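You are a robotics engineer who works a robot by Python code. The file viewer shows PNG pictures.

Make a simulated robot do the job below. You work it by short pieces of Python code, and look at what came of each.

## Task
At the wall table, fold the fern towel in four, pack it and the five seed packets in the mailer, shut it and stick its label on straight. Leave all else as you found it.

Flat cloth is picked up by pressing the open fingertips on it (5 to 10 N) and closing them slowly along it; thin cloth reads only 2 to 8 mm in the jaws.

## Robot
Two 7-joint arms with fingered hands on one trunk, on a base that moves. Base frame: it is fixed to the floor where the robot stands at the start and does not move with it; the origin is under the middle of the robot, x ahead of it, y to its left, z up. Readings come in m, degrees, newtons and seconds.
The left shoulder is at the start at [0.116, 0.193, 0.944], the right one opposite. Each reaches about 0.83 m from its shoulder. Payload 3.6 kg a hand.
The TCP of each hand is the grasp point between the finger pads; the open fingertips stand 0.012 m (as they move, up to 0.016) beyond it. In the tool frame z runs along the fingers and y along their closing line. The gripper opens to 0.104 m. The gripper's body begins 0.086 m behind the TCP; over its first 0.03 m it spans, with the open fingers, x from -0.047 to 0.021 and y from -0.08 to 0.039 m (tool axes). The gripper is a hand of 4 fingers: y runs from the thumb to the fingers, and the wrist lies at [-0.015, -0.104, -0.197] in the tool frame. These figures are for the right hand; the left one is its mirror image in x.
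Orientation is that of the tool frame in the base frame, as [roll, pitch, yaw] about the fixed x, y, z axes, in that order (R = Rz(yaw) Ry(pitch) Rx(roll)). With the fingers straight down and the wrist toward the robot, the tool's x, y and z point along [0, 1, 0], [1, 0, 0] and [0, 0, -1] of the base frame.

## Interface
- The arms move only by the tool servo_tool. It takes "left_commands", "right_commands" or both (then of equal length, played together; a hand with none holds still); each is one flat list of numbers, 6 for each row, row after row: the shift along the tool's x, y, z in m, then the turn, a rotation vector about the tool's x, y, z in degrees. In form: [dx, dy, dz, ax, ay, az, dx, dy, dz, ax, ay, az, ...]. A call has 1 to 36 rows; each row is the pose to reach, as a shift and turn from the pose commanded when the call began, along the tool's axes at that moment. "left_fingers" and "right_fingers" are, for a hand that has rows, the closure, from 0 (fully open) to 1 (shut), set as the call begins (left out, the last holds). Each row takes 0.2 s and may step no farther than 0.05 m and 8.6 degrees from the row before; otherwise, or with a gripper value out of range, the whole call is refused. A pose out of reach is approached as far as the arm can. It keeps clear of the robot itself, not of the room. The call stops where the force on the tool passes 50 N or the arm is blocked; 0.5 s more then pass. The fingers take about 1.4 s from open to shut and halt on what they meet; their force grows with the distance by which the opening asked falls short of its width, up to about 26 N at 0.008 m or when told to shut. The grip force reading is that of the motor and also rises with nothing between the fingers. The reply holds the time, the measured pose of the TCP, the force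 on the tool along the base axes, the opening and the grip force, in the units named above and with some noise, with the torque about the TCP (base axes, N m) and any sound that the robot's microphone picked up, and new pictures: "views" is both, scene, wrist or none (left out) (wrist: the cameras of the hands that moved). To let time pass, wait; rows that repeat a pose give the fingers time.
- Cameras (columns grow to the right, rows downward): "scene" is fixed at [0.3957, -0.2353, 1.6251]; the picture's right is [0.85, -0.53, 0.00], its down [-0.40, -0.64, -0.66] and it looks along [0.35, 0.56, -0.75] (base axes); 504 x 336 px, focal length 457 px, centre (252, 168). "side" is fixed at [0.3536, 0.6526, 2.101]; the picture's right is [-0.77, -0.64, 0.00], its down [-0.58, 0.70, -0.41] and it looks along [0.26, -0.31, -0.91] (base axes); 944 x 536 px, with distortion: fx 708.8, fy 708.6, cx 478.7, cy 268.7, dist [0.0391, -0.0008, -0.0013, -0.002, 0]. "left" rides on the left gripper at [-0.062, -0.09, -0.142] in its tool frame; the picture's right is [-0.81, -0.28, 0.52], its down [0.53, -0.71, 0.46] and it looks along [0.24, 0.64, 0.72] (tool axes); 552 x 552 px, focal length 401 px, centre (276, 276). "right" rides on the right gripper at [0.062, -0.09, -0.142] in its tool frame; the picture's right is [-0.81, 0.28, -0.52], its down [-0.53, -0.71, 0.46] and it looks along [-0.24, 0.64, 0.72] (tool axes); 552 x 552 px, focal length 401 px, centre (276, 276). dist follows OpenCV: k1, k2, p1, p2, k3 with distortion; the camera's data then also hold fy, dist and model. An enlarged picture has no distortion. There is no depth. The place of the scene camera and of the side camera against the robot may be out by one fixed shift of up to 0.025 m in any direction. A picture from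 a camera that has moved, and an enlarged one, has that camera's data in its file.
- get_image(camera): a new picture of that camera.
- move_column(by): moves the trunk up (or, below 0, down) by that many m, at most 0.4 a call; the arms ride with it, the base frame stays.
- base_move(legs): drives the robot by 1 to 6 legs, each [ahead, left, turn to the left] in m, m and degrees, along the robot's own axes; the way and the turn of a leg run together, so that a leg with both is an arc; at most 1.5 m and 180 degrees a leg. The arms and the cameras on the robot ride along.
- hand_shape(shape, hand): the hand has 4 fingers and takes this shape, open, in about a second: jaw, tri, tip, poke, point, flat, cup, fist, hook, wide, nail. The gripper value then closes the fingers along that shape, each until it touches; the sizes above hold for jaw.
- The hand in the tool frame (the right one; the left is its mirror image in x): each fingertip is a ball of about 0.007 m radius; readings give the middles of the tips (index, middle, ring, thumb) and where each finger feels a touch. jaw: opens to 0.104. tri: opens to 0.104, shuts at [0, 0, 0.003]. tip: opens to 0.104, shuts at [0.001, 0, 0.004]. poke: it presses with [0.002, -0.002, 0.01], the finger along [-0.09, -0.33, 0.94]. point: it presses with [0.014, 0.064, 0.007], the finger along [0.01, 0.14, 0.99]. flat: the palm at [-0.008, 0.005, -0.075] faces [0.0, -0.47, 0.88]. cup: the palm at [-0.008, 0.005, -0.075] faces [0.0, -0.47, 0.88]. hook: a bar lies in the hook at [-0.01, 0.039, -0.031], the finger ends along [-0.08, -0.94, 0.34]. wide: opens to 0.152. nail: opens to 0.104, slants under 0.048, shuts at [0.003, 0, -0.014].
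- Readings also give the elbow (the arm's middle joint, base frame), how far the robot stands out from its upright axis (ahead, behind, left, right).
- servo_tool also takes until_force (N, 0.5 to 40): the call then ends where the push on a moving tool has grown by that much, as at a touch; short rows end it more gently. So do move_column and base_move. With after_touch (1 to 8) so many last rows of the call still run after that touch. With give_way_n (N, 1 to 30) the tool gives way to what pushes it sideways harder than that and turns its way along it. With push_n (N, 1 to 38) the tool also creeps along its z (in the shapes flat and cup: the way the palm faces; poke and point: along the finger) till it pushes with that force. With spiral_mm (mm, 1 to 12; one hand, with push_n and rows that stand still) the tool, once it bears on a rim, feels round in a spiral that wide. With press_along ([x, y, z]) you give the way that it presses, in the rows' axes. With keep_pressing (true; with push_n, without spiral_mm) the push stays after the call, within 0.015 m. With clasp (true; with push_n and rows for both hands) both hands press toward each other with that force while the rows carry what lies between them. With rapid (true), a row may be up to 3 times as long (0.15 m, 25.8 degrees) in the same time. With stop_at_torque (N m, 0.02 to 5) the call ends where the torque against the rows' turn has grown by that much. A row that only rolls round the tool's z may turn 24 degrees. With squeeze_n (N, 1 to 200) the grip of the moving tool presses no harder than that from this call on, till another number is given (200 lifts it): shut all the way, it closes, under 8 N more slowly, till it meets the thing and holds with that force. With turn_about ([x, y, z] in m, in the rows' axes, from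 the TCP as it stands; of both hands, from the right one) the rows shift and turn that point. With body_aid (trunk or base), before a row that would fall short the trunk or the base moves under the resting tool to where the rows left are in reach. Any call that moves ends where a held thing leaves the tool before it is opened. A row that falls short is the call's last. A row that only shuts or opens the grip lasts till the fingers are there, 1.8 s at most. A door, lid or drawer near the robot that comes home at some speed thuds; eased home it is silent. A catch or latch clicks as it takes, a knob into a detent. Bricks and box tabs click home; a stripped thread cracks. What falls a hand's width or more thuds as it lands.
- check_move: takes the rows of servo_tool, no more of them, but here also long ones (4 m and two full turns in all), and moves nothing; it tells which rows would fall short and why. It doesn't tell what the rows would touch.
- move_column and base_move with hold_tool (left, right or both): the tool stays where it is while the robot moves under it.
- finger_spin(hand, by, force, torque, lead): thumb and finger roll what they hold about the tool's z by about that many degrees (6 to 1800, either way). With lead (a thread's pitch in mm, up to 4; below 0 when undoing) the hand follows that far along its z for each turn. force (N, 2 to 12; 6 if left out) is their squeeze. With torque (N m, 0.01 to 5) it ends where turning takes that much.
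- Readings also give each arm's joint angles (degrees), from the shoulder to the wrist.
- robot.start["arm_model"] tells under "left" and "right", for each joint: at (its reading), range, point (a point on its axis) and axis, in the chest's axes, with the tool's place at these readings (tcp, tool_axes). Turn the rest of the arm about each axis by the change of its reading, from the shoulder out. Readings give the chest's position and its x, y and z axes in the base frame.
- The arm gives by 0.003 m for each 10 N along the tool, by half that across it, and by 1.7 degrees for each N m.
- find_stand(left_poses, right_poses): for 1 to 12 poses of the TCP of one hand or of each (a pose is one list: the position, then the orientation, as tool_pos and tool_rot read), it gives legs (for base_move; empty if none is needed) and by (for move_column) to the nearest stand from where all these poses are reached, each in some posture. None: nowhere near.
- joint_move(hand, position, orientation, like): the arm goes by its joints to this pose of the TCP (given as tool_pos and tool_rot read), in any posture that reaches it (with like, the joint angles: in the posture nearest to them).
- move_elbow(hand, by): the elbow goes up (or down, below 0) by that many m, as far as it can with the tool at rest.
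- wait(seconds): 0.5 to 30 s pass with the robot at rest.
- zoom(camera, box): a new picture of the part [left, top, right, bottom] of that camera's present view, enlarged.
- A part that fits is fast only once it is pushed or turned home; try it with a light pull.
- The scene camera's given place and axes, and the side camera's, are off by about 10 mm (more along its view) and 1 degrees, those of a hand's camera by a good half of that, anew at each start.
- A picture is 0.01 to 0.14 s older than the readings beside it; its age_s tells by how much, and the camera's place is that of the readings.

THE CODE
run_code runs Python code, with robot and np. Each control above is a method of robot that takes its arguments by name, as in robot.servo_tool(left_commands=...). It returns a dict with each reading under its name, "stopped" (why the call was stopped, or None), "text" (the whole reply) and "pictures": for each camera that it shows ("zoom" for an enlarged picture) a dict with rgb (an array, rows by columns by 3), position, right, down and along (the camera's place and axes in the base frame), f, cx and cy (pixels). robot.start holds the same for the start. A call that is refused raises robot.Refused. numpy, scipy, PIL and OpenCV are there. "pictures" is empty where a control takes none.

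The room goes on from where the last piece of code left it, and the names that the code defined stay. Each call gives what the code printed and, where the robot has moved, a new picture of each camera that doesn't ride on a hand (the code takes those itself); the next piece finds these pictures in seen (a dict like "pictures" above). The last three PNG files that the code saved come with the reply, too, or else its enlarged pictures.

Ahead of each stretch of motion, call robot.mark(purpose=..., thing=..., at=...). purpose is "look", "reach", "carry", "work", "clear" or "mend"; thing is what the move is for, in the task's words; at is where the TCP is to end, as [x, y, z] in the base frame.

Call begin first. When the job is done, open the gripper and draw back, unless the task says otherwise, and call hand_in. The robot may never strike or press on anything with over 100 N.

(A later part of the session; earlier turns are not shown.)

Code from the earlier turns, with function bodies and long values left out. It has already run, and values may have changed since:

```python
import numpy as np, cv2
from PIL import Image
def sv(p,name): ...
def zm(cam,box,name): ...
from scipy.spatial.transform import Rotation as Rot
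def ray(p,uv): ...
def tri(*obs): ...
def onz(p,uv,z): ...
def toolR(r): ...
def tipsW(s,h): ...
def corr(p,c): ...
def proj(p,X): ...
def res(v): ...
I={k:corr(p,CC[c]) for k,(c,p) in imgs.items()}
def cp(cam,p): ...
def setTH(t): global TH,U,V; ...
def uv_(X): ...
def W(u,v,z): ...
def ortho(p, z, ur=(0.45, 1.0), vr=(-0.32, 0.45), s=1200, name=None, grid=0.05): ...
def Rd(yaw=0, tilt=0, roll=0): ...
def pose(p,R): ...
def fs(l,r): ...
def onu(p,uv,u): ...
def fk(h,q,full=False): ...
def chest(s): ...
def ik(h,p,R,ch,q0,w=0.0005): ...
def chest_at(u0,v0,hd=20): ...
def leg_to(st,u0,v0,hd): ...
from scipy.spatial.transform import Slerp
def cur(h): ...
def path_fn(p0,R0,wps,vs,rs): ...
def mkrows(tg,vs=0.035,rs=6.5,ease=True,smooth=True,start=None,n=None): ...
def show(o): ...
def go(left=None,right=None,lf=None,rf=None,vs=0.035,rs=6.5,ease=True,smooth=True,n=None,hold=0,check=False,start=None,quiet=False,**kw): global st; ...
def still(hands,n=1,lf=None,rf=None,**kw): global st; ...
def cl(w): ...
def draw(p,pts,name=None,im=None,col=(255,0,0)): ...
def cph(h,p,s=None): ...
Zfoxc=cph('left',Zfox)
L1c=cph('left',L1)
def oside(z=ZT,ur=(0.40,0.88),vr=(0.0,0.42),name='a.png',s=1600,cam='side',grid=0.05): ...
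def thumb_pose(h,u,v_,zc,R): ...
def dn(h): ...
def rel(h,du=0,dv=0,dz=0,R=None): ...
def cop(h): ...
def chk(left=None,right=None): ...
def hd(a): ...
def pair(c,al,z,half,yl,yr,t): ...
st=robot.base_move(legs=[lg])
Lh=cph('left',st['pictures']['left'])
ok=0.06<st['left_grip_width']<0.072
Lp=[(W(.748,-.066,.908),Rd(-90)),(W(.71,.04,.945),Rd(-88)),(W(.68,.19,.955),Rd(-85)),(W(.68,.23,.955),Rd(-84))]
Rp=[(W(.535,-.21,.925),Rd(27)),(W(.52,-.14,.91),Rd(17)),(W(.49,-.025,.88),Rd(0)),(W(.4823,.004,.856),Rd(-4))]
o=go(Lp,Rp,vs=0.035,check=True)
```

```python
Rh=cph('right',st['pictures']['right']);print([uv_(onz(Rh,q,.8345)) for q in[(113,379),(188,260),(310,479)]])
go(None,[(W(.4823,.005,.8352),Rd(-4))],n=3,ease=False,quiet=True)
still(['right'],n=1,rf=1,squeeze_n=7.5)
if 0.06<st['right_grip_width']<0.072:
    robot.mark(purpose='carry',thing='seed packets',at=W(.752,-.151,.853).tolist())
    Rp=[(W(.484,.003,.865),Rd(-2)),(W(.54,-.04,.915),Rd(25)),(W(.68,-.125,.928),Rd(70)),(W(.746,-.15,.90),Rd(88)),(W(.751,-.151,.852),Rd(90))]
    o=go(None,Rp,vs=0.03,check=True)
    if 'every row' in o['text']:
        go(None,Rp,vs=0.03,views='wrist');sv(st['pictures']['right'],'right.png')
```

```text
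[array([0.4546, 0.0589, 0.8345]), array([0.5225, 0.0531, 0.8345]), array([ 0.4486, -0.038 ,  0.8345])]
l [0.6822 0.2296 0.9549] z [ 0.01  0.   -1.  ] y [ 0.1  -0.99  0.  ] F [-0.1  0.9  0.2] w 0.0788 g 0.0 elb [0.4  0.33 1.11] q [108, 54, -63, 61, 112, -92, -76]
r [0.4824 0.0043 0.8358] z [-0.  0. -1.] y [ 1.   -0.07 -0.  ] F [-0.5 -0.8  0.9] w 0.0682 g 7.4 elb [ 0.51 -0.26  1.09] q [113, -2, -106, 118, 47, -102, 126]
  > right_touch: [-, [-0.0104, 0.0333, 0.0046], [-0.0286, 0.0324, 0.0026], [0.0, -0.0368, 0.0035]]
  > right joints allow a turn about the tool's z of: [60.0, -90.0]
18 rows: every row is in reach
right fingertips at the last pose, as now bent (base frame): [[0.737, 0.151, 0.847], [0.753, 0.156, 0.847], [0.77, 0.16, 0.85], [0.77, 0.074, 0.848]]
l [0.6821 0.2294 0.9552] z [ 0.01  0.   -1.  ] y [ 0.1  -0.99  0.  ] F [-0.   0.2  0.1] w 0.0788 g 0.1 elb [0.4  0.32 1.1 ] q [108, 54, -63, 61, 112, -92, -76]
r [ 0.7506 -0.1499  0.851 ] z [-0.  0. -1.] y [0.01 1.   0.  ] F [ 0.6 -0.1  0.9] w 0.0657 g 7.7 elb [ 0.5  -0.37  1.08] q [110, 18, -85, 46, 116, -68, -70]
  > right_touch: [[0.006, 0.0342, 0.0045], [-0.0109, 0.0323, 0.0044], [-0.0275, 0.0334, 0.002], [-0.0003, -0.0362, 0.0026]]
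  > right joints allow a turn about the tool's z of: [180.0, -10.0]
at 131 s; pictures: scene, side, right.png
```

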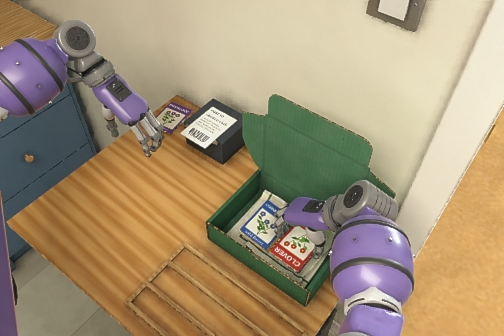

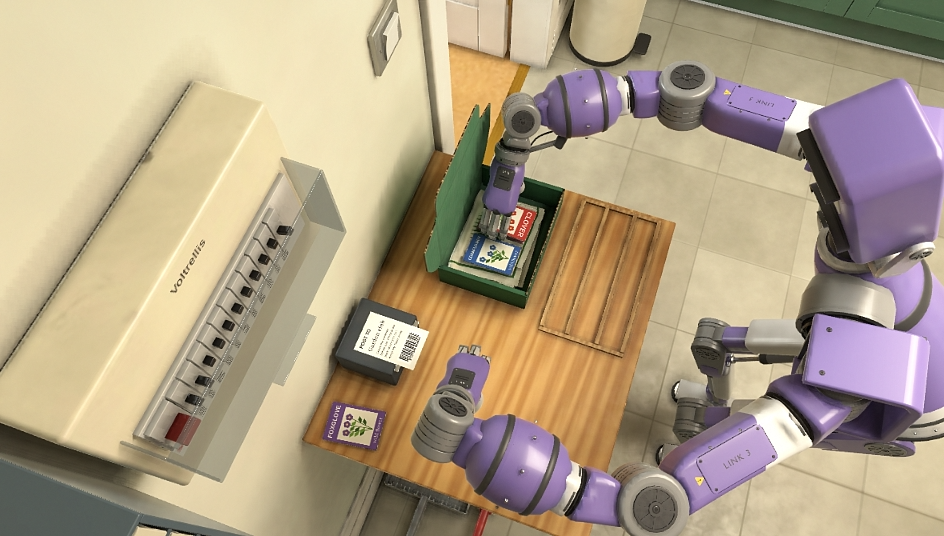

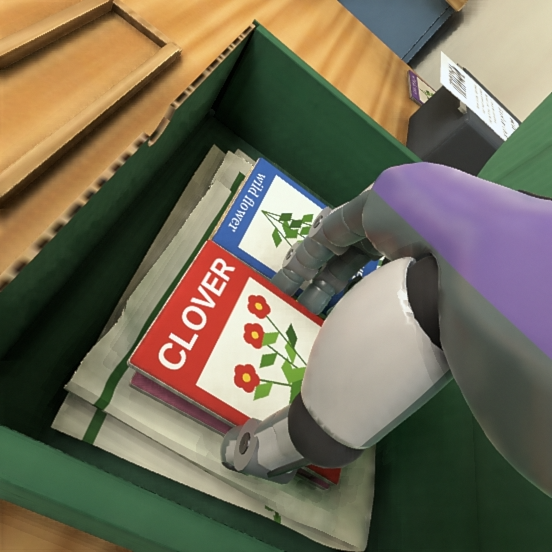

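```python
print('fox',[uv_(onz(Zfoxc,q,.827)) for q in[(67,234),(272,61),(492,306),(233,506)]],'bottom',uv_(onz(Zfoxc,(240,513),.821)))
print('left edge',[uv_(onz(L1c,q,.821)) for q in[(310,437),(350,551)]],[uv_(onz(Zfoxc,q,.821)) for q in[(104,450),(133,551)]])
robot.mark(purpose='clear',thing='seed packets',at=W(.57,-.29,.97).tolist())
go(None,[rel('right',0,0,-.002)],n=1,ease=False,rf=cl(.078),quiet=True)
go(None,[(W(.747,-.153,.91),Rd(90)),(W(.68,-.22,.96),Rd(72)),(W(.58,-.30,.97),Rd(50))],vs=0.04,quiet=True)
for u0,v0 in[(.22,.13),(.235,.13),(.235,.18)]:
    q,e,er=ik('left',W(.874,.346,.833),Rd(-81,2),chest_at(u0,v0),np.array(st['left_joint angles']));print(u0,v0,q.round(0),e.round(4))
robot.mark(purpose='reach',thing='seed packets',at=W(.79,.47,.955).tolist())
st=robot.base_move(legs=[leg_to(st,0.235,0.14,20)]);show(st);print(st['robot x, y, heading'])
```

```text
fox [array([0.9178, 0.367 , 0.827 ]), array([0.9272, 0.2994, 0.827 ]), array([0.8307, 0.2859, 0.827 ]), array([0.822 , 0.3532, 0.827 ])] bottom [0.8234 0.3541 0.821 ]
left edge [array([0.7595, 0.3794, 0.821 ]), array([0.6946, 0.3789, 0.821 ])] [array([0.8571, 0.3793, 0.821 ]), array([0.8292, 0.3806, 0.821 ])]
0.22 0.13 [106.  20. -66.  15. 108. -82. -93.] 0.0
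0.235 0.13 [102.  30. -68.  36. 109. -78. -83.] 0.0
0.235 0.18 [102.  28. -71.  44. 109. -73. -75.] 0.0
l [0.7911 0.4735 0.9543] z [ 0.01  0.   -1.  ] y [ 0.1  -0.99  0.  ] F [-0.1  0.4 -0.8] w 0.0788 g 0.2 elb [0.51 0.57 1.11] q [108, 54, -63, 61, 112, -92, -76]
r [ 0.6892 -0.0529  0.9723] z [-0.  0. -1.] y [0.64 0.76 0.  ] F [0.5 0.4 0.1] w 0.078 g 0.0 elb [ 0.43 -0.34  1.15] q [126, 74, -90, 123, 94, -56, 0]
[0.1736, 0.2142, 20.5]
at 138 s; pictures: scene, side
```

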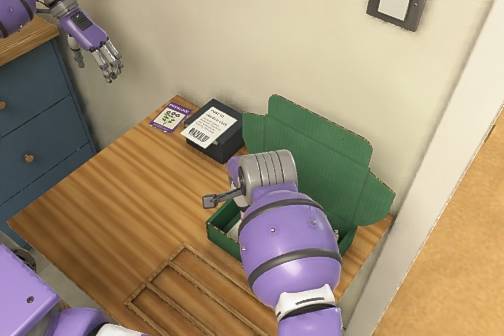

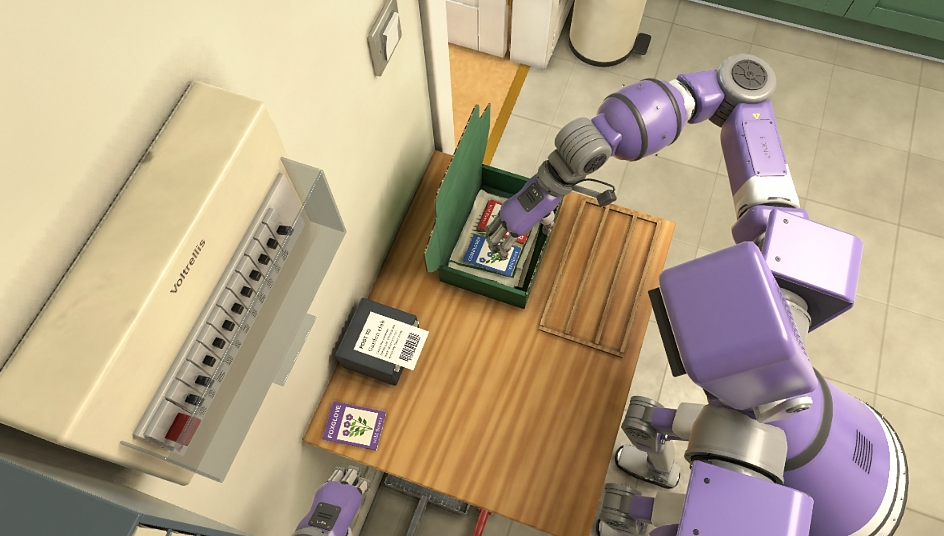

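```python
robot.mark(purpose='reach',thing='seed packets',at=W(.8723,.340,.83).tolist())
Lp=[(W(.855,.375,.905),Rd(-82,2)),(W(.8723,.340,.85),Rd(-82,3.5))]
o=go(Lp,None,check=True)
if 'every row' in o['text']:
    go(Lp,None,lf=0,vs=0.03,views='wrist');sv(st['pictures']['left'],'left.png');print([uv_(t) for t in tipsW(st,'left')])
```

```text
7 rows: every row is in reach
left fingertips at the last pose, as now bent (base frame): [[0.72, 0.574, 0.849], [0.735, 0.582, 0.849], [0.749, 0.589, 0.853], [0.681, 0.66, 0.844]]
l [0.8722 0.3407 0.8501] z [ 0.01 -0.07 -1.  ] y [ 0.14 -0.99  0.07] F [-0.3 -0.2 -0.3] w 0.0966 g 0.0 elb [0.58 0.46 1.06] q [102, 28, -62, 38, 106, -80, -81]
r [ 0.6891 -0.053   0.9723] z [ 0.  0. -1.] y [0.64 0.76 0.  ] F [-0.2  0.2  0.5] w 0.078 g 0.1 elb [ 0.42 -0.34  1.15] q [126, 74, -90, 123, 94, -56, 0]
  > left joints allow a turn about the tool's z of: [10.0, -190.0]
[array([0.8741, 0.282 , 0.8507]), array([0.8911, 0.2846, 0.8503]), array([0.9076, 0.2855, 0.8532]), array([0.865 , 0.3984, 0.844 ])]
at 140 s; pictures: scene, side, left.png
```

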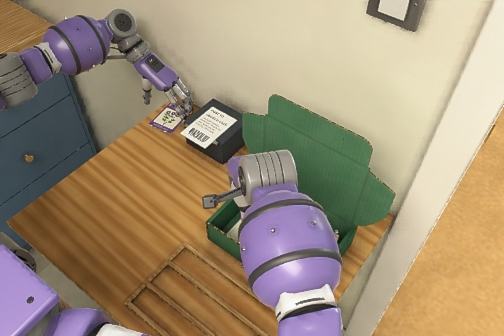

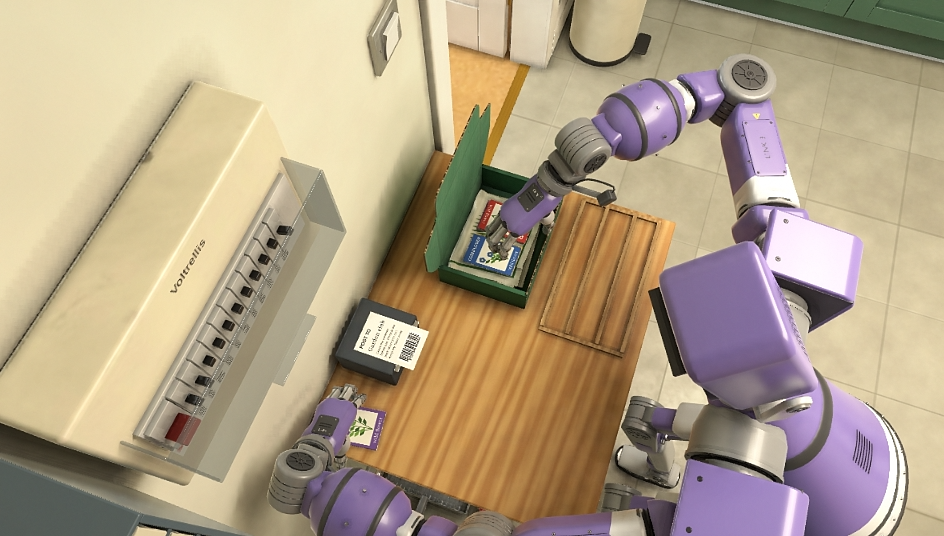

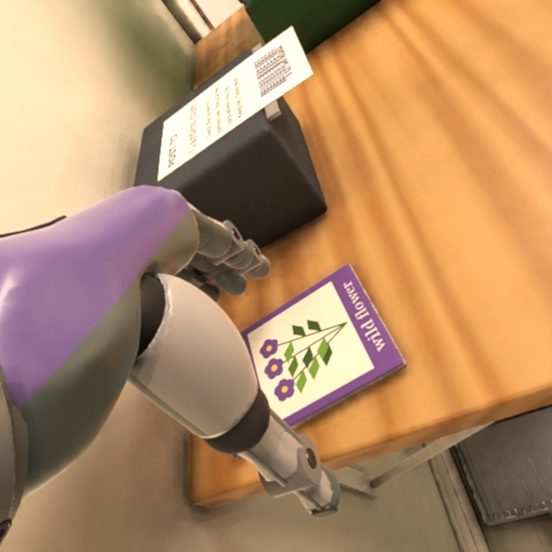

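```python
Lh=cph('left',st['pictures']['left']);print([uv_(onz(Lh,q,.827)) for q in[(349,264),(406,364)]],[uv_(onz(Lh,q,.821)) for q in[(350,462),(551,396)]])
Zlab=cph('left',zm('left',[140,10,340,210],'a.png'))
go([(W(.8723,.340,.8295),Rd(-82,3.5))],None,n=3,ease=False,hold=1)
print(st['left_fingertips'])
```

```text
[array([0.8311, 0.2881, 0.827 ]), array([0.8216, 0.3545, 0.827 ])] [array([0.8599, 0.384 , 0.821 ]), array([0.7778, 0.3832, 0.821 ])]
l [0.8735 0.3389 0.8295] z [ 0.01 -0.05 -1.  ] y [ 0.14 -0.99  0.05] F [-0.1  0.4  0.4] w 0.0966 g 0.0 elb [0.58 0.45 1.05] q [101, 27, -62, 35, 105, -79, -83]
r [ 0.6892 -0.0531  0.9722] z [-0.  0. -1.] y [0.64 0.76 0.  ] F [ 0.3 -0.4  1. ] w 0.078 g 0.1 elb [ 0.42 -0.34  1.15] q [126, 74, -90, 123, 94, -56, 0]
  > left joints allow a turn about the tool's z of: [0.0, -190.0]
[[-0.0062, 0.0583, 0.0033], [0.011, 0.0581, 0.0036], [0.0274, 0.0596, 0.0008], [0.0008, -0.0584, 0.0022]]
at 144 s; pictures: scene, side, a.png
```

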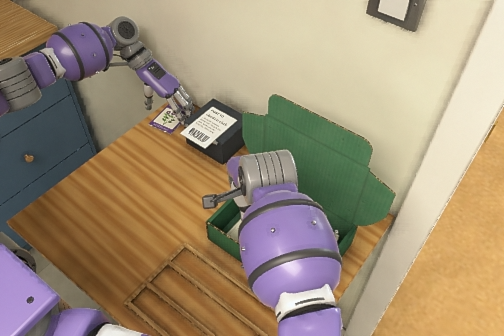

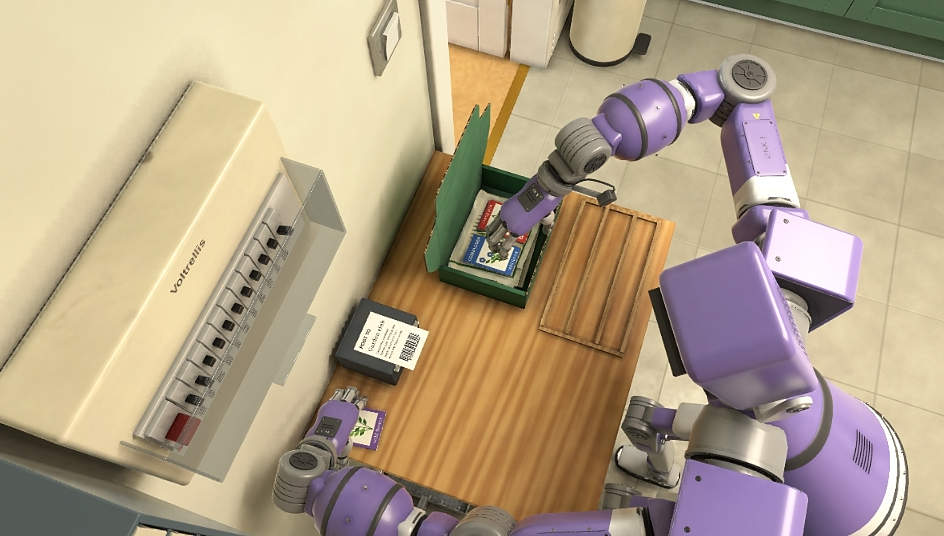

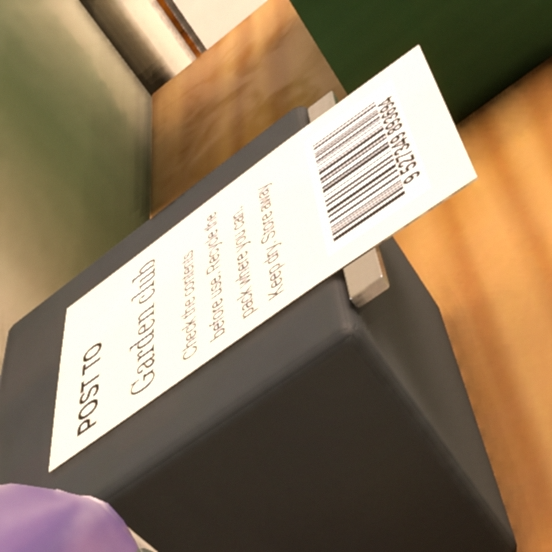

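```python
go([(W(.8712,.352,.8286),Rd(-82,3.2))],None,n=2,ease=False,hold=3,lf=1,squeeze_n=7,views='wrist');sv(st['pictures']['left'],'left.png');print(st['left_fingertips'])
```

```text
l [0.8698 0.3521 0.8286] z [ 0.01 -0.06 -1.  ] y [ 0.14 -0.99  0.06] F [-0.5 -1.2  3. ] w 0.0671 g 0.0 elb [0.58 0.46 1.06] q [101, 30, -66, 36, 109, -78, -84]
r [ 0.689  -0.0534  0.9723] z [-0.  0. -1.] y [0.64 0.76 0.  ] F [-0.4  0.   0.6] w 0.078 g 0.2 elb [ 0.42 -0.34  1.15] q [126, 74, -90, 123, 94, -57, 0]
  > left_touch: [-, [0.0078, 0.0376, 0.0102], [0.0284, 0.0353, 0.0069], [0.0007, -0.0364, 0.003]]
  > left joints allow a turn about the tool's z of: [0.0, -190.0]
[[-0.0055, 0.0395, 0.0033], [0.011, 0.0402, 0.0037], [0.0277, 0.0354, 0.0007], [0.0, -0.0437, 0.0031]]
at 147 s; pictures: scene, side, left.png
```

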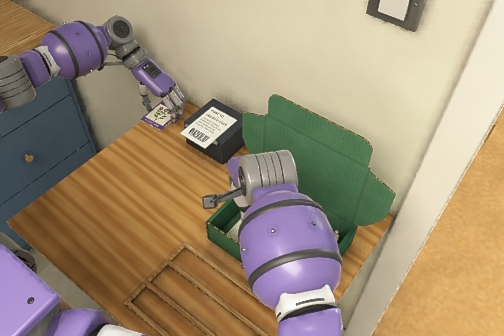

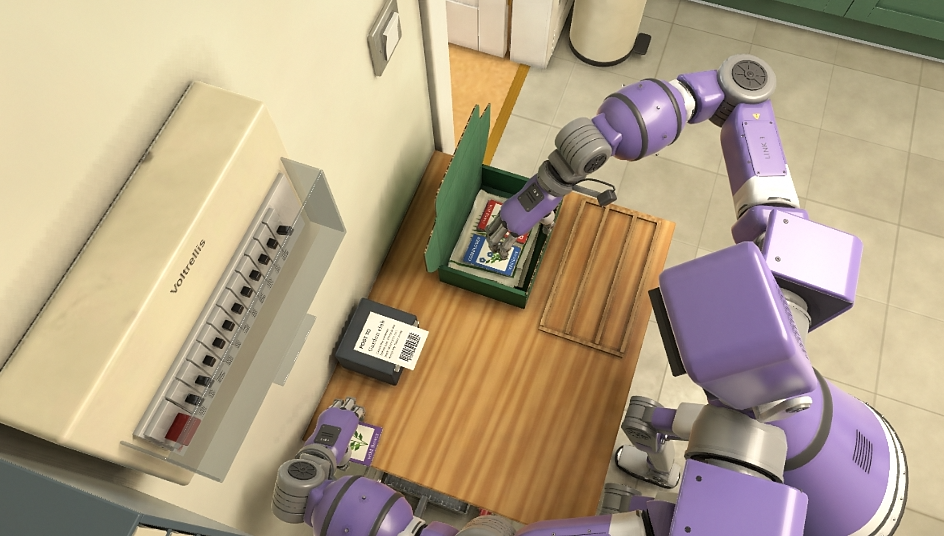

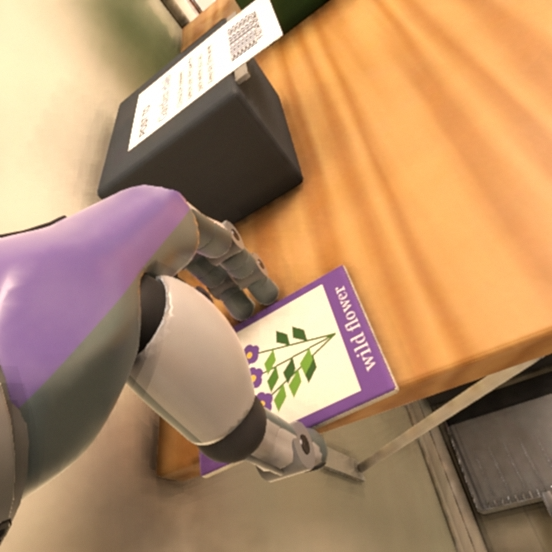

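```python
still(['left'],n=2);print(st['left_fingertips'])
a=zm('left',[180,240,420,480],'left.png');b=zm('scene',[125,85,205,145],'a.png')
```

```text
l [0.8696 0.3525 0.8287] z [ 0.01 -0.06 -1.  ] y [ 0.14 -0.99  0.06] F [0.7 0.6 2.9] w 0.0639 g 6.9 elb [0.58 0.47 1.06] q [101, 30, -66, 36, 109, -78, -84]
r [ 0.6889 -0.0531  0.9723] z [-0.  0. -1.] y [0.64 0.76 0.  ] F [-0.1  0.1 -0.6] w 0.078 g 0.0 elb [ 0.42 -0.34  1.15] q [126, 74, -90, 123, 94, -57, 0]
  > left_touch: [[-0.0061, 0.0345, 0.0073], [0.01, 0.0359, 0.0077], [0.0305, 0.0371, 0.0075], [0.0002, -0.0362, 0.003]]
  > left joints allow a turn about the tool's z of: [0.0, -190.0]
[[-0.0066, 0.038, 0.0043], [0.011, 0.0402, 0.0037], [0.0281, 0.0359, 0.0], [-0.0002, -0.0409, 0.0036]]
at 148 s; pictures: scene, side, left.png, a.png
```

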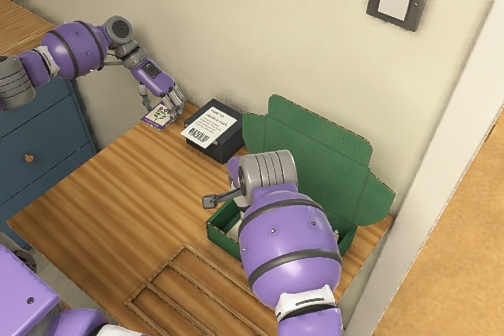

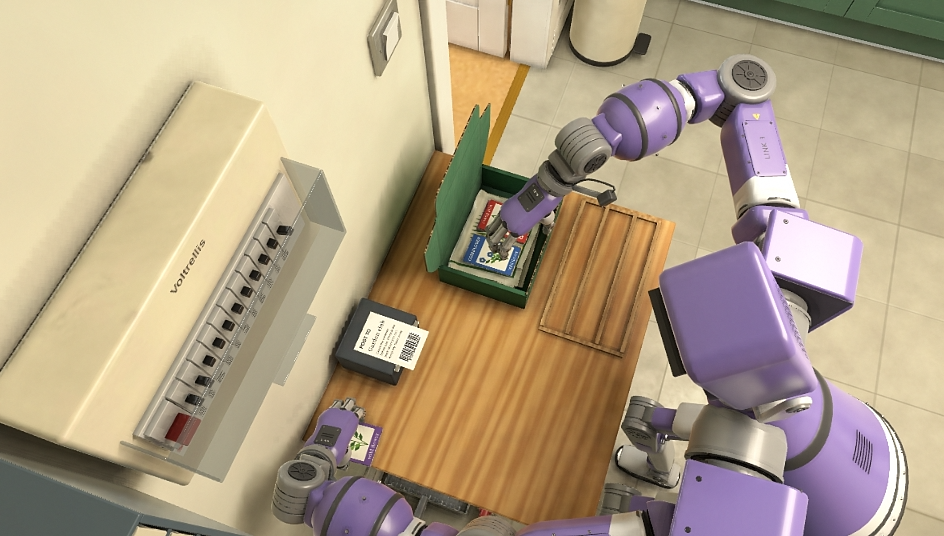

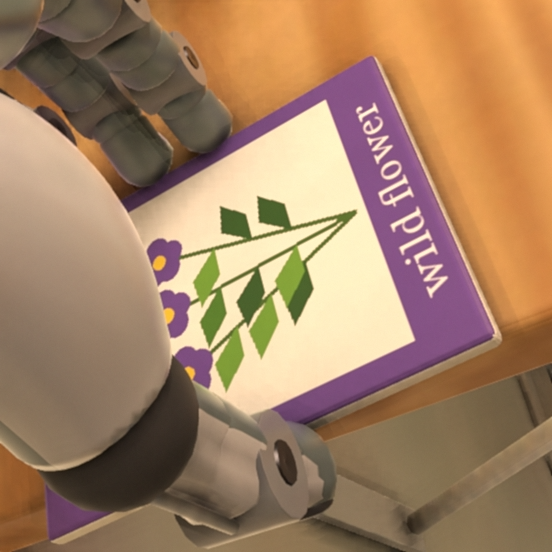

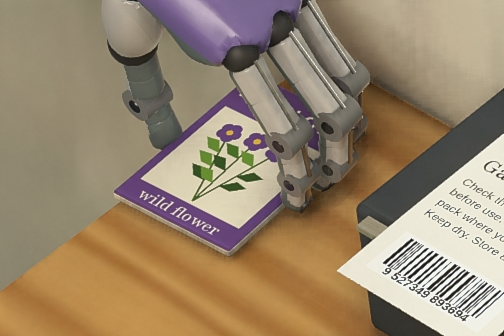

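```python
robot.mark(purpose='carry',thing='seed packets',at=W(.752,-.11,.86).tolist())
go([(W(.8696,.351,.838),Rd(-82,3.2)),(W(.862,.335,.858),Rd(-83,2.5))],None,vs=0.008,views='wrist');print(st['left_fingertips'])
sv(st['pictures']['left'],'left.png');b=zm('scene',[115,75,205,145],'a.png')
```

```text
l [0.8625 0.3351 0.8584] z [ 0.01 -0.04 -1.  ] y [ 0.12 -0.99  0.05] F [-0.2 -0.5 -0.5] w 0.0591 g 7.0 elb [0.58 0.48 1.06] q [102, 32, -66, 46, 108, -78, -77]
r [ 0.6892 -0.0532  0.9723] z [-0.  0. -1.] y [0.64 0.76 0.  ] F [-0.1 -0.2  0.4] w 0.078 g 0.0 elb [ 0.42 -0.34  1.15] q [126, 74, -90, 123, 94, -57, 0]
  > left_touch: [[-0.0076, 0.0375, 0.0108], [0.0154, 0.0385, 0.0115], -, [-0.001, -0.0325, 0.0039]]
  > left joints allow a turn about the tool's z of: [10.0, -200.0]
[[-0.0059, 0.0356, 0.0041], [0.0111, 0.0392, 0.0036], [0.0278, 0.0326, -0.0006], [-0.0007, -0.0383, 0.003]]
at 149 s; pictures: scene, side, left.png, a.png
```

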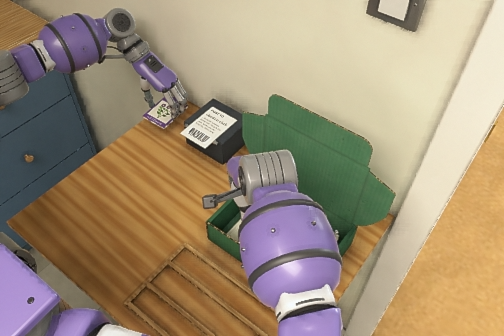

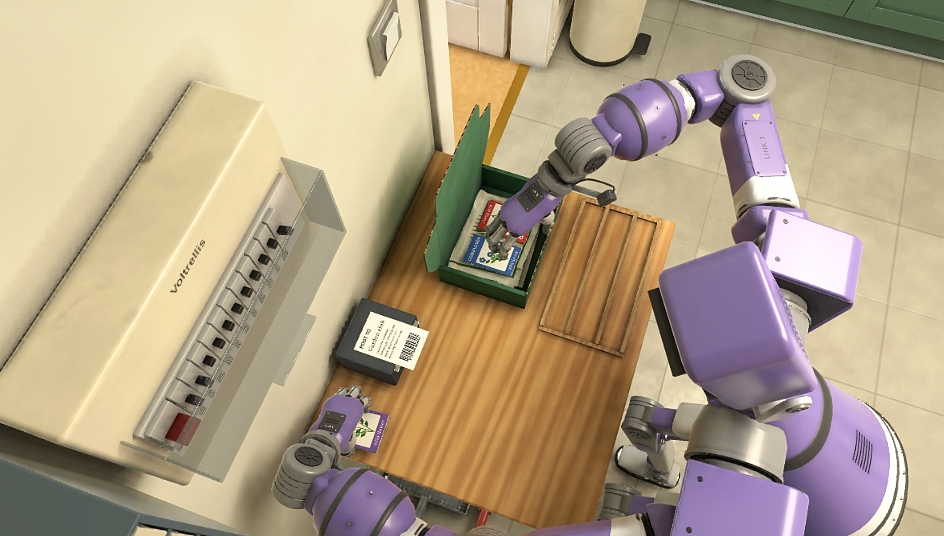

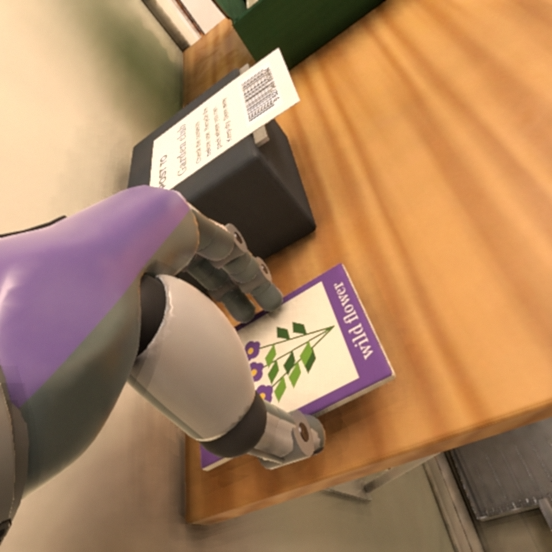

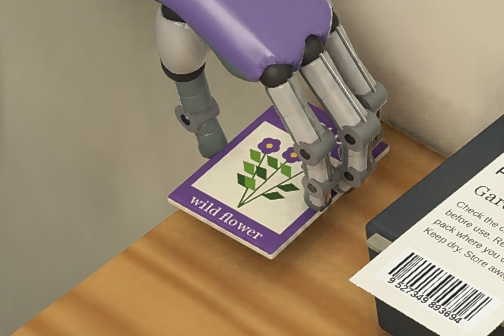

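```python
Lp=[(W(.80,.32,.858),Rd(-84,2)),(W(.735,.24,.858),Rd(-86,1)),(W(.725,.13,.862),Rd(-88,0))]
Rp=[(W(.68,-.12,.975),Rd(52)),(W(.67,-.20,.98),Rd(55)),(W(.67,-.27,.985),Rd(58))]
o=go(Lp,Rp,vs=0.024,check=True)
if 'every row' in o['text']:
    go(Lp,Rp,vs=0.024,views='wrist');print(st['left_fingertips']);sv(st['pictures']['left'],'left.png')
```

```text
13 rows: every row is in reach
left fingertips at the last pose, as now bent (base frame): [[0.645, 0.335, 0.858], [0.662, 0.337, 0.858], [0.675, 0.349, 0.862], [0.622, 0.404, 0.859]]
right fingertips at the last pose, as now bent (base frame): [[0.725, 0.02, 0.981], [0.742, 0.016, 0.981], [0.758, 0.013, 0.984], [0.712, -0.073, 0.982]]
l [0.7256 0.1285 0.8621] z [-0.  0. -1.] y [ 0.04 -1.   -0.  ] F [-0.3  0.1 -0.2] w 0.0585 g 6.8 elb [0.57 0.47 1.04] q [98, 31, -74, 95, 90, -63, -31]
r [ 0.6691 -0.2724  0.9848] z [-0. -0. -1.] y [ 0.53  0.85 -0.  ] F [ 0.8 -0.3  0.2] w 0.078 g 0.1 elb [ 0.34 -0.36  1.14] q [121, 90, -84, 95, 120, -75, -55]
  > left_touch: [[-0.0058, 0.0366, 0.0103], [0.0153, 0.0384, 0.012], -, [-0.0017, -0.0324, 0.0038]]
  > left joints allow a turn about the tool's z of: [140.0, -180.0]
  > right joints allow a turn about the tool's z of: [210.0, -130.0]
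[[-0.0059, 0.0356, 0.0041], [0.0111, 0.0392, 0.0036], [0.0278, 0.0321, 0.0007], [-0.0002, -0.0373, 0.0033]]
at 152 s; pictures: scene, side, left.png
```

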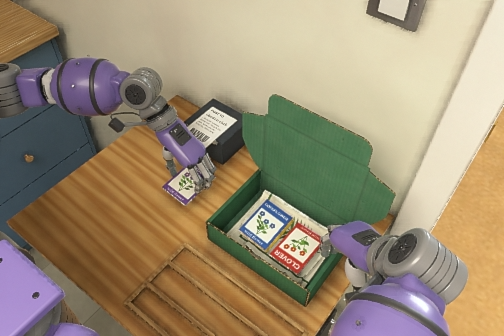

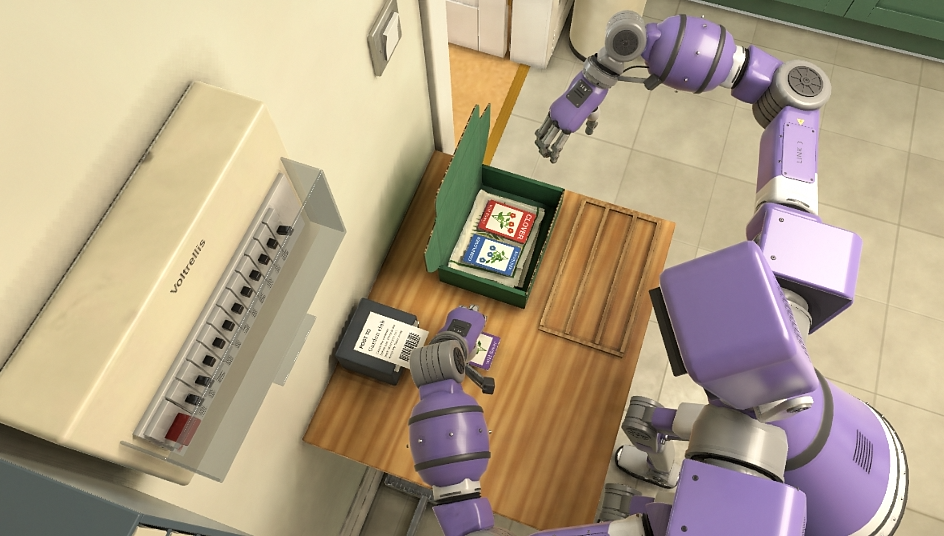

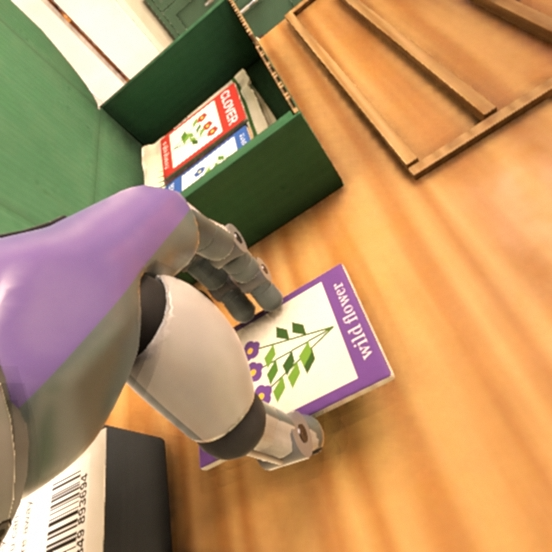

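```python
sdn=cp('side',seen['side']);scn=cp('scene',seen['scene'])
Lp=[(W(.728,.10,.895),Rd(-89,0)),(W(.735,.045,.92),Rd(-90,0)),(W(.748,-.08,.915),Rd(-90,0)),(W(.751,-.108,.885),Rd(-90,0)),(W(.751,-.110,.861),Rd(-90,0))]
o=go(Lp,None,vs=0.022,check=True)
if 'every row' in o['text']:
    go(Lp,None,vs=0.022,views='wrist');sv(st['pictures']['left'],'left.png')
```

```text
15 rows: every row is in reach
left fingertips at the last pose, as now bent (base frame): [[0.749, 0.119, 0.856], [0.766, 0.121, 0.856], [0.78, 0.133, 0.86], [0.729, 0.19, 0.858]]
l [ 0.7506 -0.1092  0.8594] z [-0.   -0.01 -1.  ] y [-0.   -1.    0.01] F [ 0.6 -0.3  0.2] w 0.0592 g 6.7 elb [0.6  0.23 1.08] q [107, -14, -84, 46, 96, -56, -38]
r [ 0.6685 -0.2713  0.9841] z [-0. -0. -1.] y [ 0.53  0.85 -0.  ] F [-0.4 -0.2  0.2] w 0.078 g 0.1 elb [ 0.34 -0.36  1.15] q [121, 90, -84, 95, 120, -75, -55]
  > left_touch: [[-0.008, 0.0375, 0.0115], [0.0146, 0.0381, 0.0116], -, [-0.0012, -0.0316, 0.004]]
  > left joints allow a turn about the tool's z of: [10.0, -90.0]
at 156 s; pictures: scene, side, left.png
```

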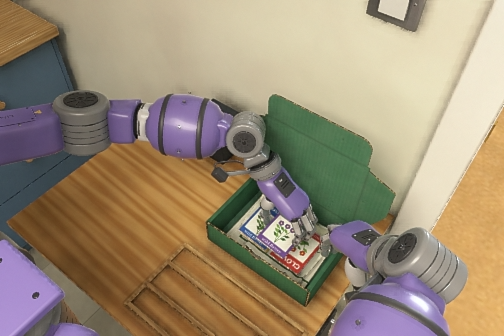

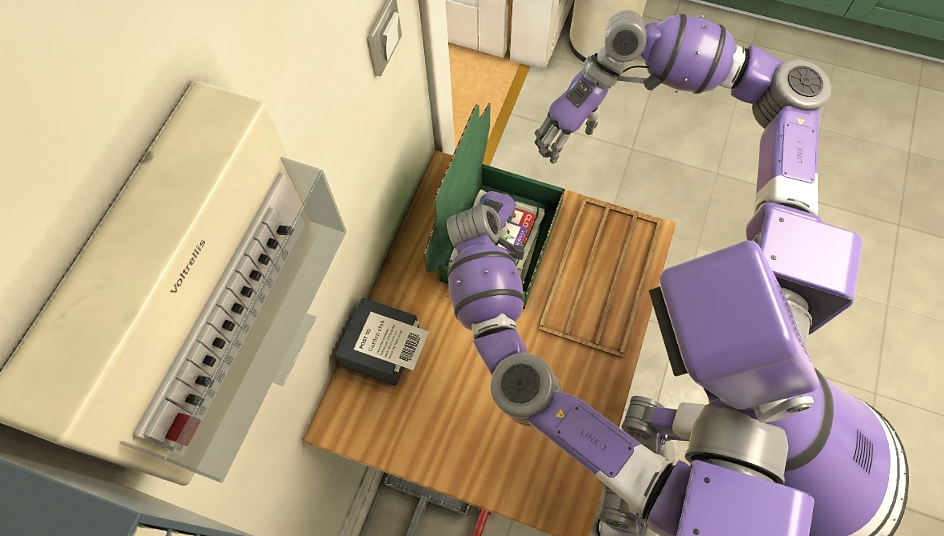

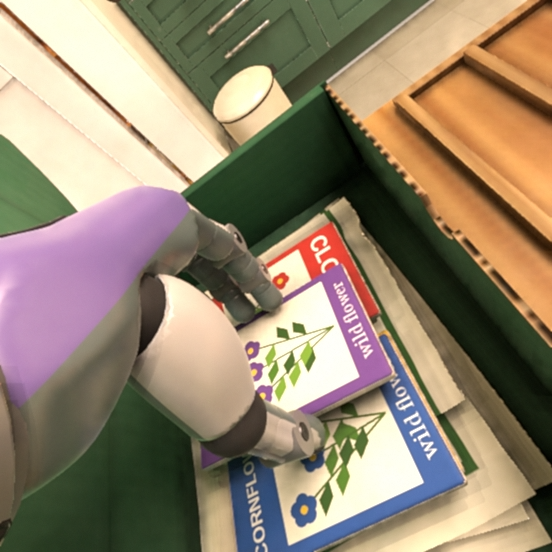

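```python
robot.mark(purpose='clear',thing='seed packets',at=W(.72,.04,.98).tolist())
go([rel('left',0,0,-.002)],None,n=1,ease=False,lf=cl(.078),quiet=True)
go([(W(.748,-.10,.92),Rd(-90)),(W(.70,.04,.975),Rd(-75,5)),(W(.66,.20,.985),Rd(-55,10))],None,vs=0.04)
def ortho_u(p,u,vr=(-0.31,0.09),zr=(0.86,1.14),s=2300,name=None,grid=0.02):
    h=int((zr[1]-zr[0])*s);w=int((vr[1]-vr[0])*s)
    zz=zr[1]-np.arange(h)/s; vv=vr[1]-np.arange(w)/s
    X=u*U+vv[None,:,None]*V+zz[:,None,None]*np.array([0,0,1.])
    m=proj(p,X).astype(np.float32)
    im=cv2.remap(np.asarray(p['rgb']).astype(np.uint8),m[...,0],m[...,1],cv2.INTER_CUBIC);ov=im.copy()
    for g in np.arange(np.ceil(zr[0]/grid)*grid,zr[1],grid):
        y=int(round((zr[1]-g)*s));cv2.line(ov,(0,y),(w,y),(0,200,255),1)
        for t in(im,ov):cv2.putText(t,'%.2f'%g,(2,y-2),0,0.4,(255,0,0),1)
    for g in np.arange(np.ceil(vr[0]/grid)*grid,vr[1],grid):
        x=int(round((vr[1]-g)*s));cv2.line(ov,(x,0),(x,h),(0,200,255),1)
        for t in(im,ov):cv2.putText(t,'%.2f'%g,(x+2,12),0,0.35,(255,0,0),1)
    im=cv2.addWeighted(im,0.7,ov,0.3,0)
    if name: Image.fromarray(im).save(name)
ortho_u(I['Z4'],0.830,name='a.png')
b=zm('side',[420,150,600,330],'b.png')
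```

```text
l [0.6611 0.199  0.986 ] z [ 0.1  -0.14 -0.99] y [ 0.57 -0.8   0.17] F [ 0.4  0.8 -0.6] w 0.079 g 0.0 elb [0.49 0.59 1.14] q [118, 60, -84, 134, 74, -51, 26]
r [ 0.6685 -0.2714  0.9837] z [-0. -0. -1.] y [ 0.53  0.85 -0.  ] F [0.1 0.4 0.2] w 0.078 g 0.0 elb [ 0.34 -0.37  1.14] q [121, 90, -84, 95, 120, -75, -55]
  > left joints allow a turn about the tool's z of: [200.0, -130.0]
at 159 s; pictures: scene, side, a.png, b.png
```

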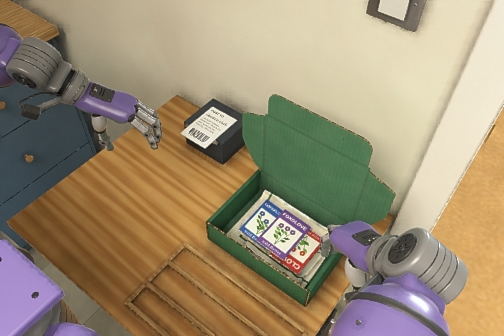

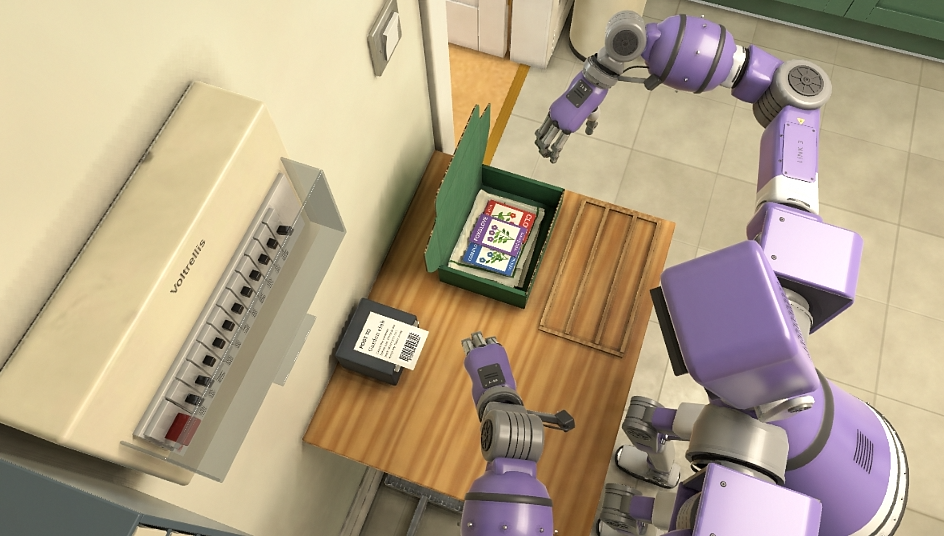

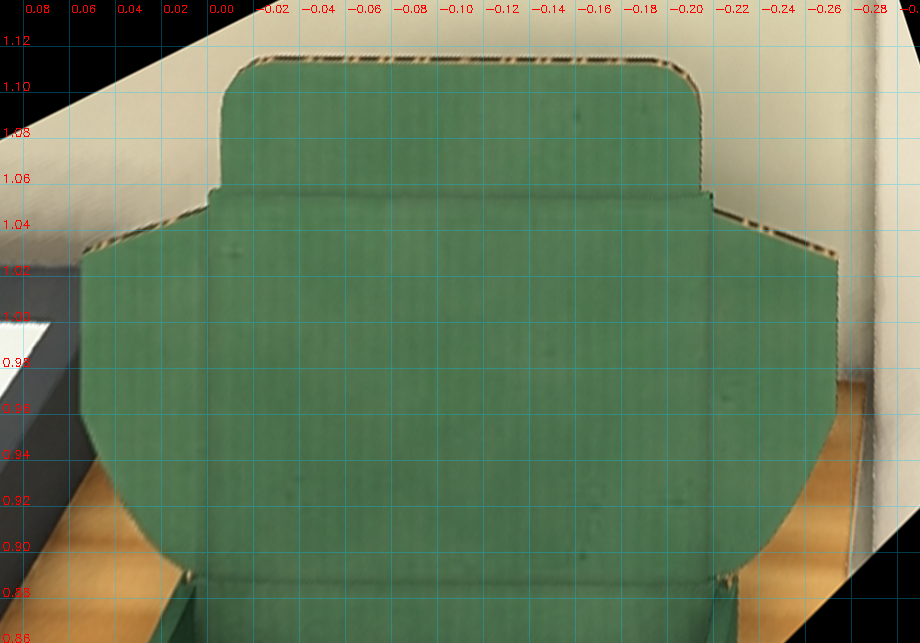

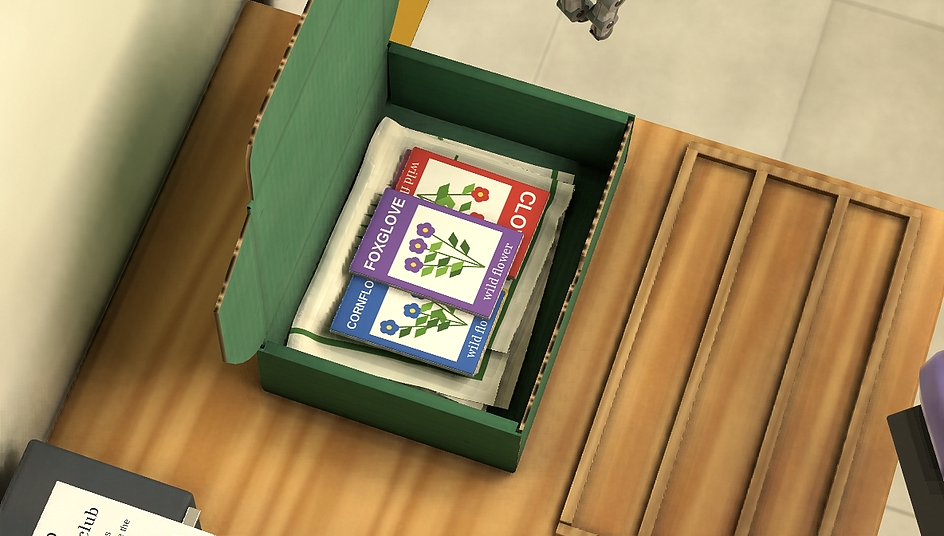

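```python
robot.mark(purpose='reach',thing='mailer',at=W(.555,-.05,.986).tolist())
st=robot.base_move(legs=[leg_to(st,0.13,-0.11,20)]);show(st);print(st['robot x, y, heading'])
HU,HZ=0.8305,0.888; VL,VR=-0.001,-0.2185
def lidpt(s,d,v_,th):
    t=np.radians(th);return W(HU-s*np.sin(t)-d*np.cos(t),v_,HZ+s*np.cos(t)-d*np.sin(t))
def wingpt(h,s,d,phi,th,off=0):
    sg=1 if h=='left' else -1;f=np.radians(phi);v0=VL if h=='left' else VR
    return lidpt(s,d*np.sin(f)-off*np.cos(f),v0+sg*(d*np.cos(f)+off*np.sin(f)),th)
def wingR(h,ph,p,th=0):
    sg=1 if h=='left' else -1;f=np.radians(ph);pp=np.radians(p)
    y=U*np.cos(f)+sg*V*np.sin(f);z=(U*np.sin(f)-sg*V*np.cos(f))*np.cos(pp)-np.array([0,0,1])*np.sin(pp)
    R=np.c_[np.cross(y,z),y,z]
    return Rot.from_rotvec(-V*np.radians(th)).as_matrix()@R
print(uv_(Rot.from_rotvec(-V*np.radians(30)).as_matrix()@np.array([0,0,1.])))
def wseq(h): return [(wingpt(h,.125,.10,12,0),wingR(h,18,35)),(wingpt(h,.112,.034,0,0),wingR(h,15,35)),(wingpt(h,.112,.034,50,0),wingR(h,42,35)),(wingpt(h,.112,.034,95,0),wingR(h,65,35)),(wingpt(h,.112,.034,95,50),wingR(h,65,55,50))]
o=chk(wseq('left'),wseq('right'))
for h in('left','right'):
    q=np.array(st[h+'_joint angles'])
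    for p,R in wseq(h):
        q,e,er=ik(h,p,R,chest(st),q);c,C=chest(st);pts=fk(h,q,True)[2];print(h,q.round(0),e.round(3),'wrist',uv_(c+C@pts[5]).round(3),'elb',uv_(c+C@pts[3]).round(2))
```

```text
l [ 0.5505 -0.0555  0.9866] z [ 0.1  -0.14 -0.99] y [ 0.56 -0.81  0.17] F [-0.2 -0.2  0.4] w 0.079 g 0.2 elb [0.38 0.34 1.14] q [119, 60, -84, 134, 75, -51, 26]
r [ 0.5545 -0.5265  0.9849] z [-0. -0. -1.] y [ 0.54  0.84 -0.  ] F [-0.5 -0.4  0.2] w 0.078 g 0.1 elb [ 0.22 -0.62  1.15] q [121, 90, -84, 95, 120, -75, -55]
[0.1515, -0.0646, 19.3]
[-0.5    0.     0.866]
every row is in reach
left [104.  58. -72.  85.  86. -31.  61.] 0.0 wrist [0.658 0.226 1.114] elb [0.39 0.33 1.1 ]
left [107.  49. -77.  80.  83. -29.  65.] 0.0 wrist [0.686 0.17  1.101] elb [0.42 0.3  1.1 ]
left [102.  48. -74. 104.  27. -57. 130.] 0.0 wrist [0.613 0.078 1.101] elb [0.42 0.29 1.08]
left [ 95.  31. -66. 104.  10. -92. 141.] 0.0 wrist [ 0.598 -0.027  1.101] elb [0.46 0.22 1.03]
left [ 73.  32. -77. 107. -47. -93. 162.] 0.0 wrist [ 0.504 -0.046  0.912] elb [0.4  0.22 0.94]
right [114.  57. -86.  84.  92. -26.  62.] 0.0 wrist [ 0.658 -0.446  1.114] elb [ 0.39 -0.55  1.12]
right [115.  47. -90.  79.  89. -23.  65.] 0.0 wrist [ 0.686 -0.39   1.101] elb [ 0.43 -0.52  1.12]
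right [115.  48. -91. 103.  28. -53. 140.] 0.0 wrist [ 0.613 -0.297  1.101] elb [ 0.43 -0.52  1.12]
right [109.  33. -83. 103.  18. -88. 153.] 0.0 wrist [ 0.598 -0.193  1.101] elb [ 0.47 -0.45  1.09]
right [ 83.  32. -90. 107. -40. -99. 168.] 0.0 wrist [ 0.504 -0.174  0.912] elb [ 0.42 -0.44  0.97]
at 163 s; pictures: scene, side
```

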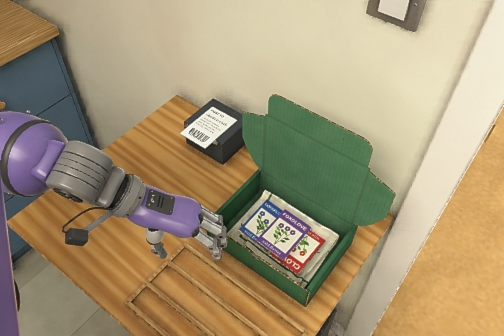

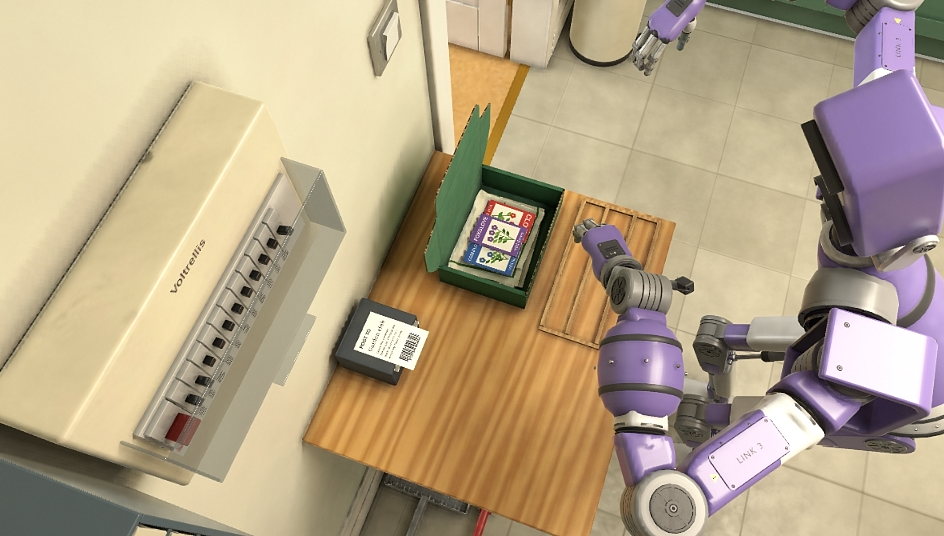

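```python
robot.mark(purpose='reach',thing='mailer',at=wingpt('left',.112,.034,0,0).tolist())
def pre(h):
    sg=1 if h=='left' else -1
    mid=(W(.70,-.11+sg*(.19 if h=='left' else .29),1.015),Rot.from_matrix(cur(h)[1]))
    Re=wingR(h,15,35);Rm=Slerp([0,1],Rot.from_matrix([cur(h)[1],Re]))(0.55).as_matrix()
    return [(mid[0],Rm),(wingpt(h,.12,.085,4,0),Re)]
o=go(pre('left'),pre('right'),check=True,rs=7.5)
if 'every row' in o['text']:
    go(pre('left'),pre('right'),lf=cl(.036),rf=cl(.036),rs=7.5,views='wrist')
    for h in('left','right'):
        draw(cph(h,st['pictures'][h]),[wingpt(h,s,d,0,0) for s,d in[(.141,.055),(.072,.055),(.162,0),(.112,.034)]],h+'.png')
```

```text
13 rows: every row is in reach
left fingertips at the last pose, as now bent (base frame): [[0.787, 0.382, 1.01], [0.782, 0.39, 0.996], [0.775, 0.401, 0.984], [0.709, 0.332, 1.005]]
right fingertips at the last pose, as now bent (base frame): [[0.924, 0.008, 1.011], [0.925, -0.002, 0.997], [0.926, -0.014, 0.984], [0.832, -0.004, 1.006]]
l [0.8247 0.0837 1.0061] z [ 0.21 -0.79 -0.58] y [ 0.97  0.26 -0.  ] F [-0.3  0.2  0.1] w 0.0359 g 0.1 elb [0.41 0.32 1.12] q [113, 54, -85, 78, 102, -27, 50]
r [ 0.8249 -0.3033  1.0064] z [ 0.21  0.79 -0.57] y [ 0.97 -0.26  0.  ] F [-0.4 -0.1 -0.6] w 0.0368 g 0.0 elb [ 0.4  -0.53  1.15] q [121, 52, -99, 77, 113, -21, 45]
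  > left joints allow a turn about the tool's z of: [70.0, -90.0]
  > right joints allow a turn about the tool's z of: [90.0, -70.0]
at 166 s; pictures: scene, side, left.png, right.png
```

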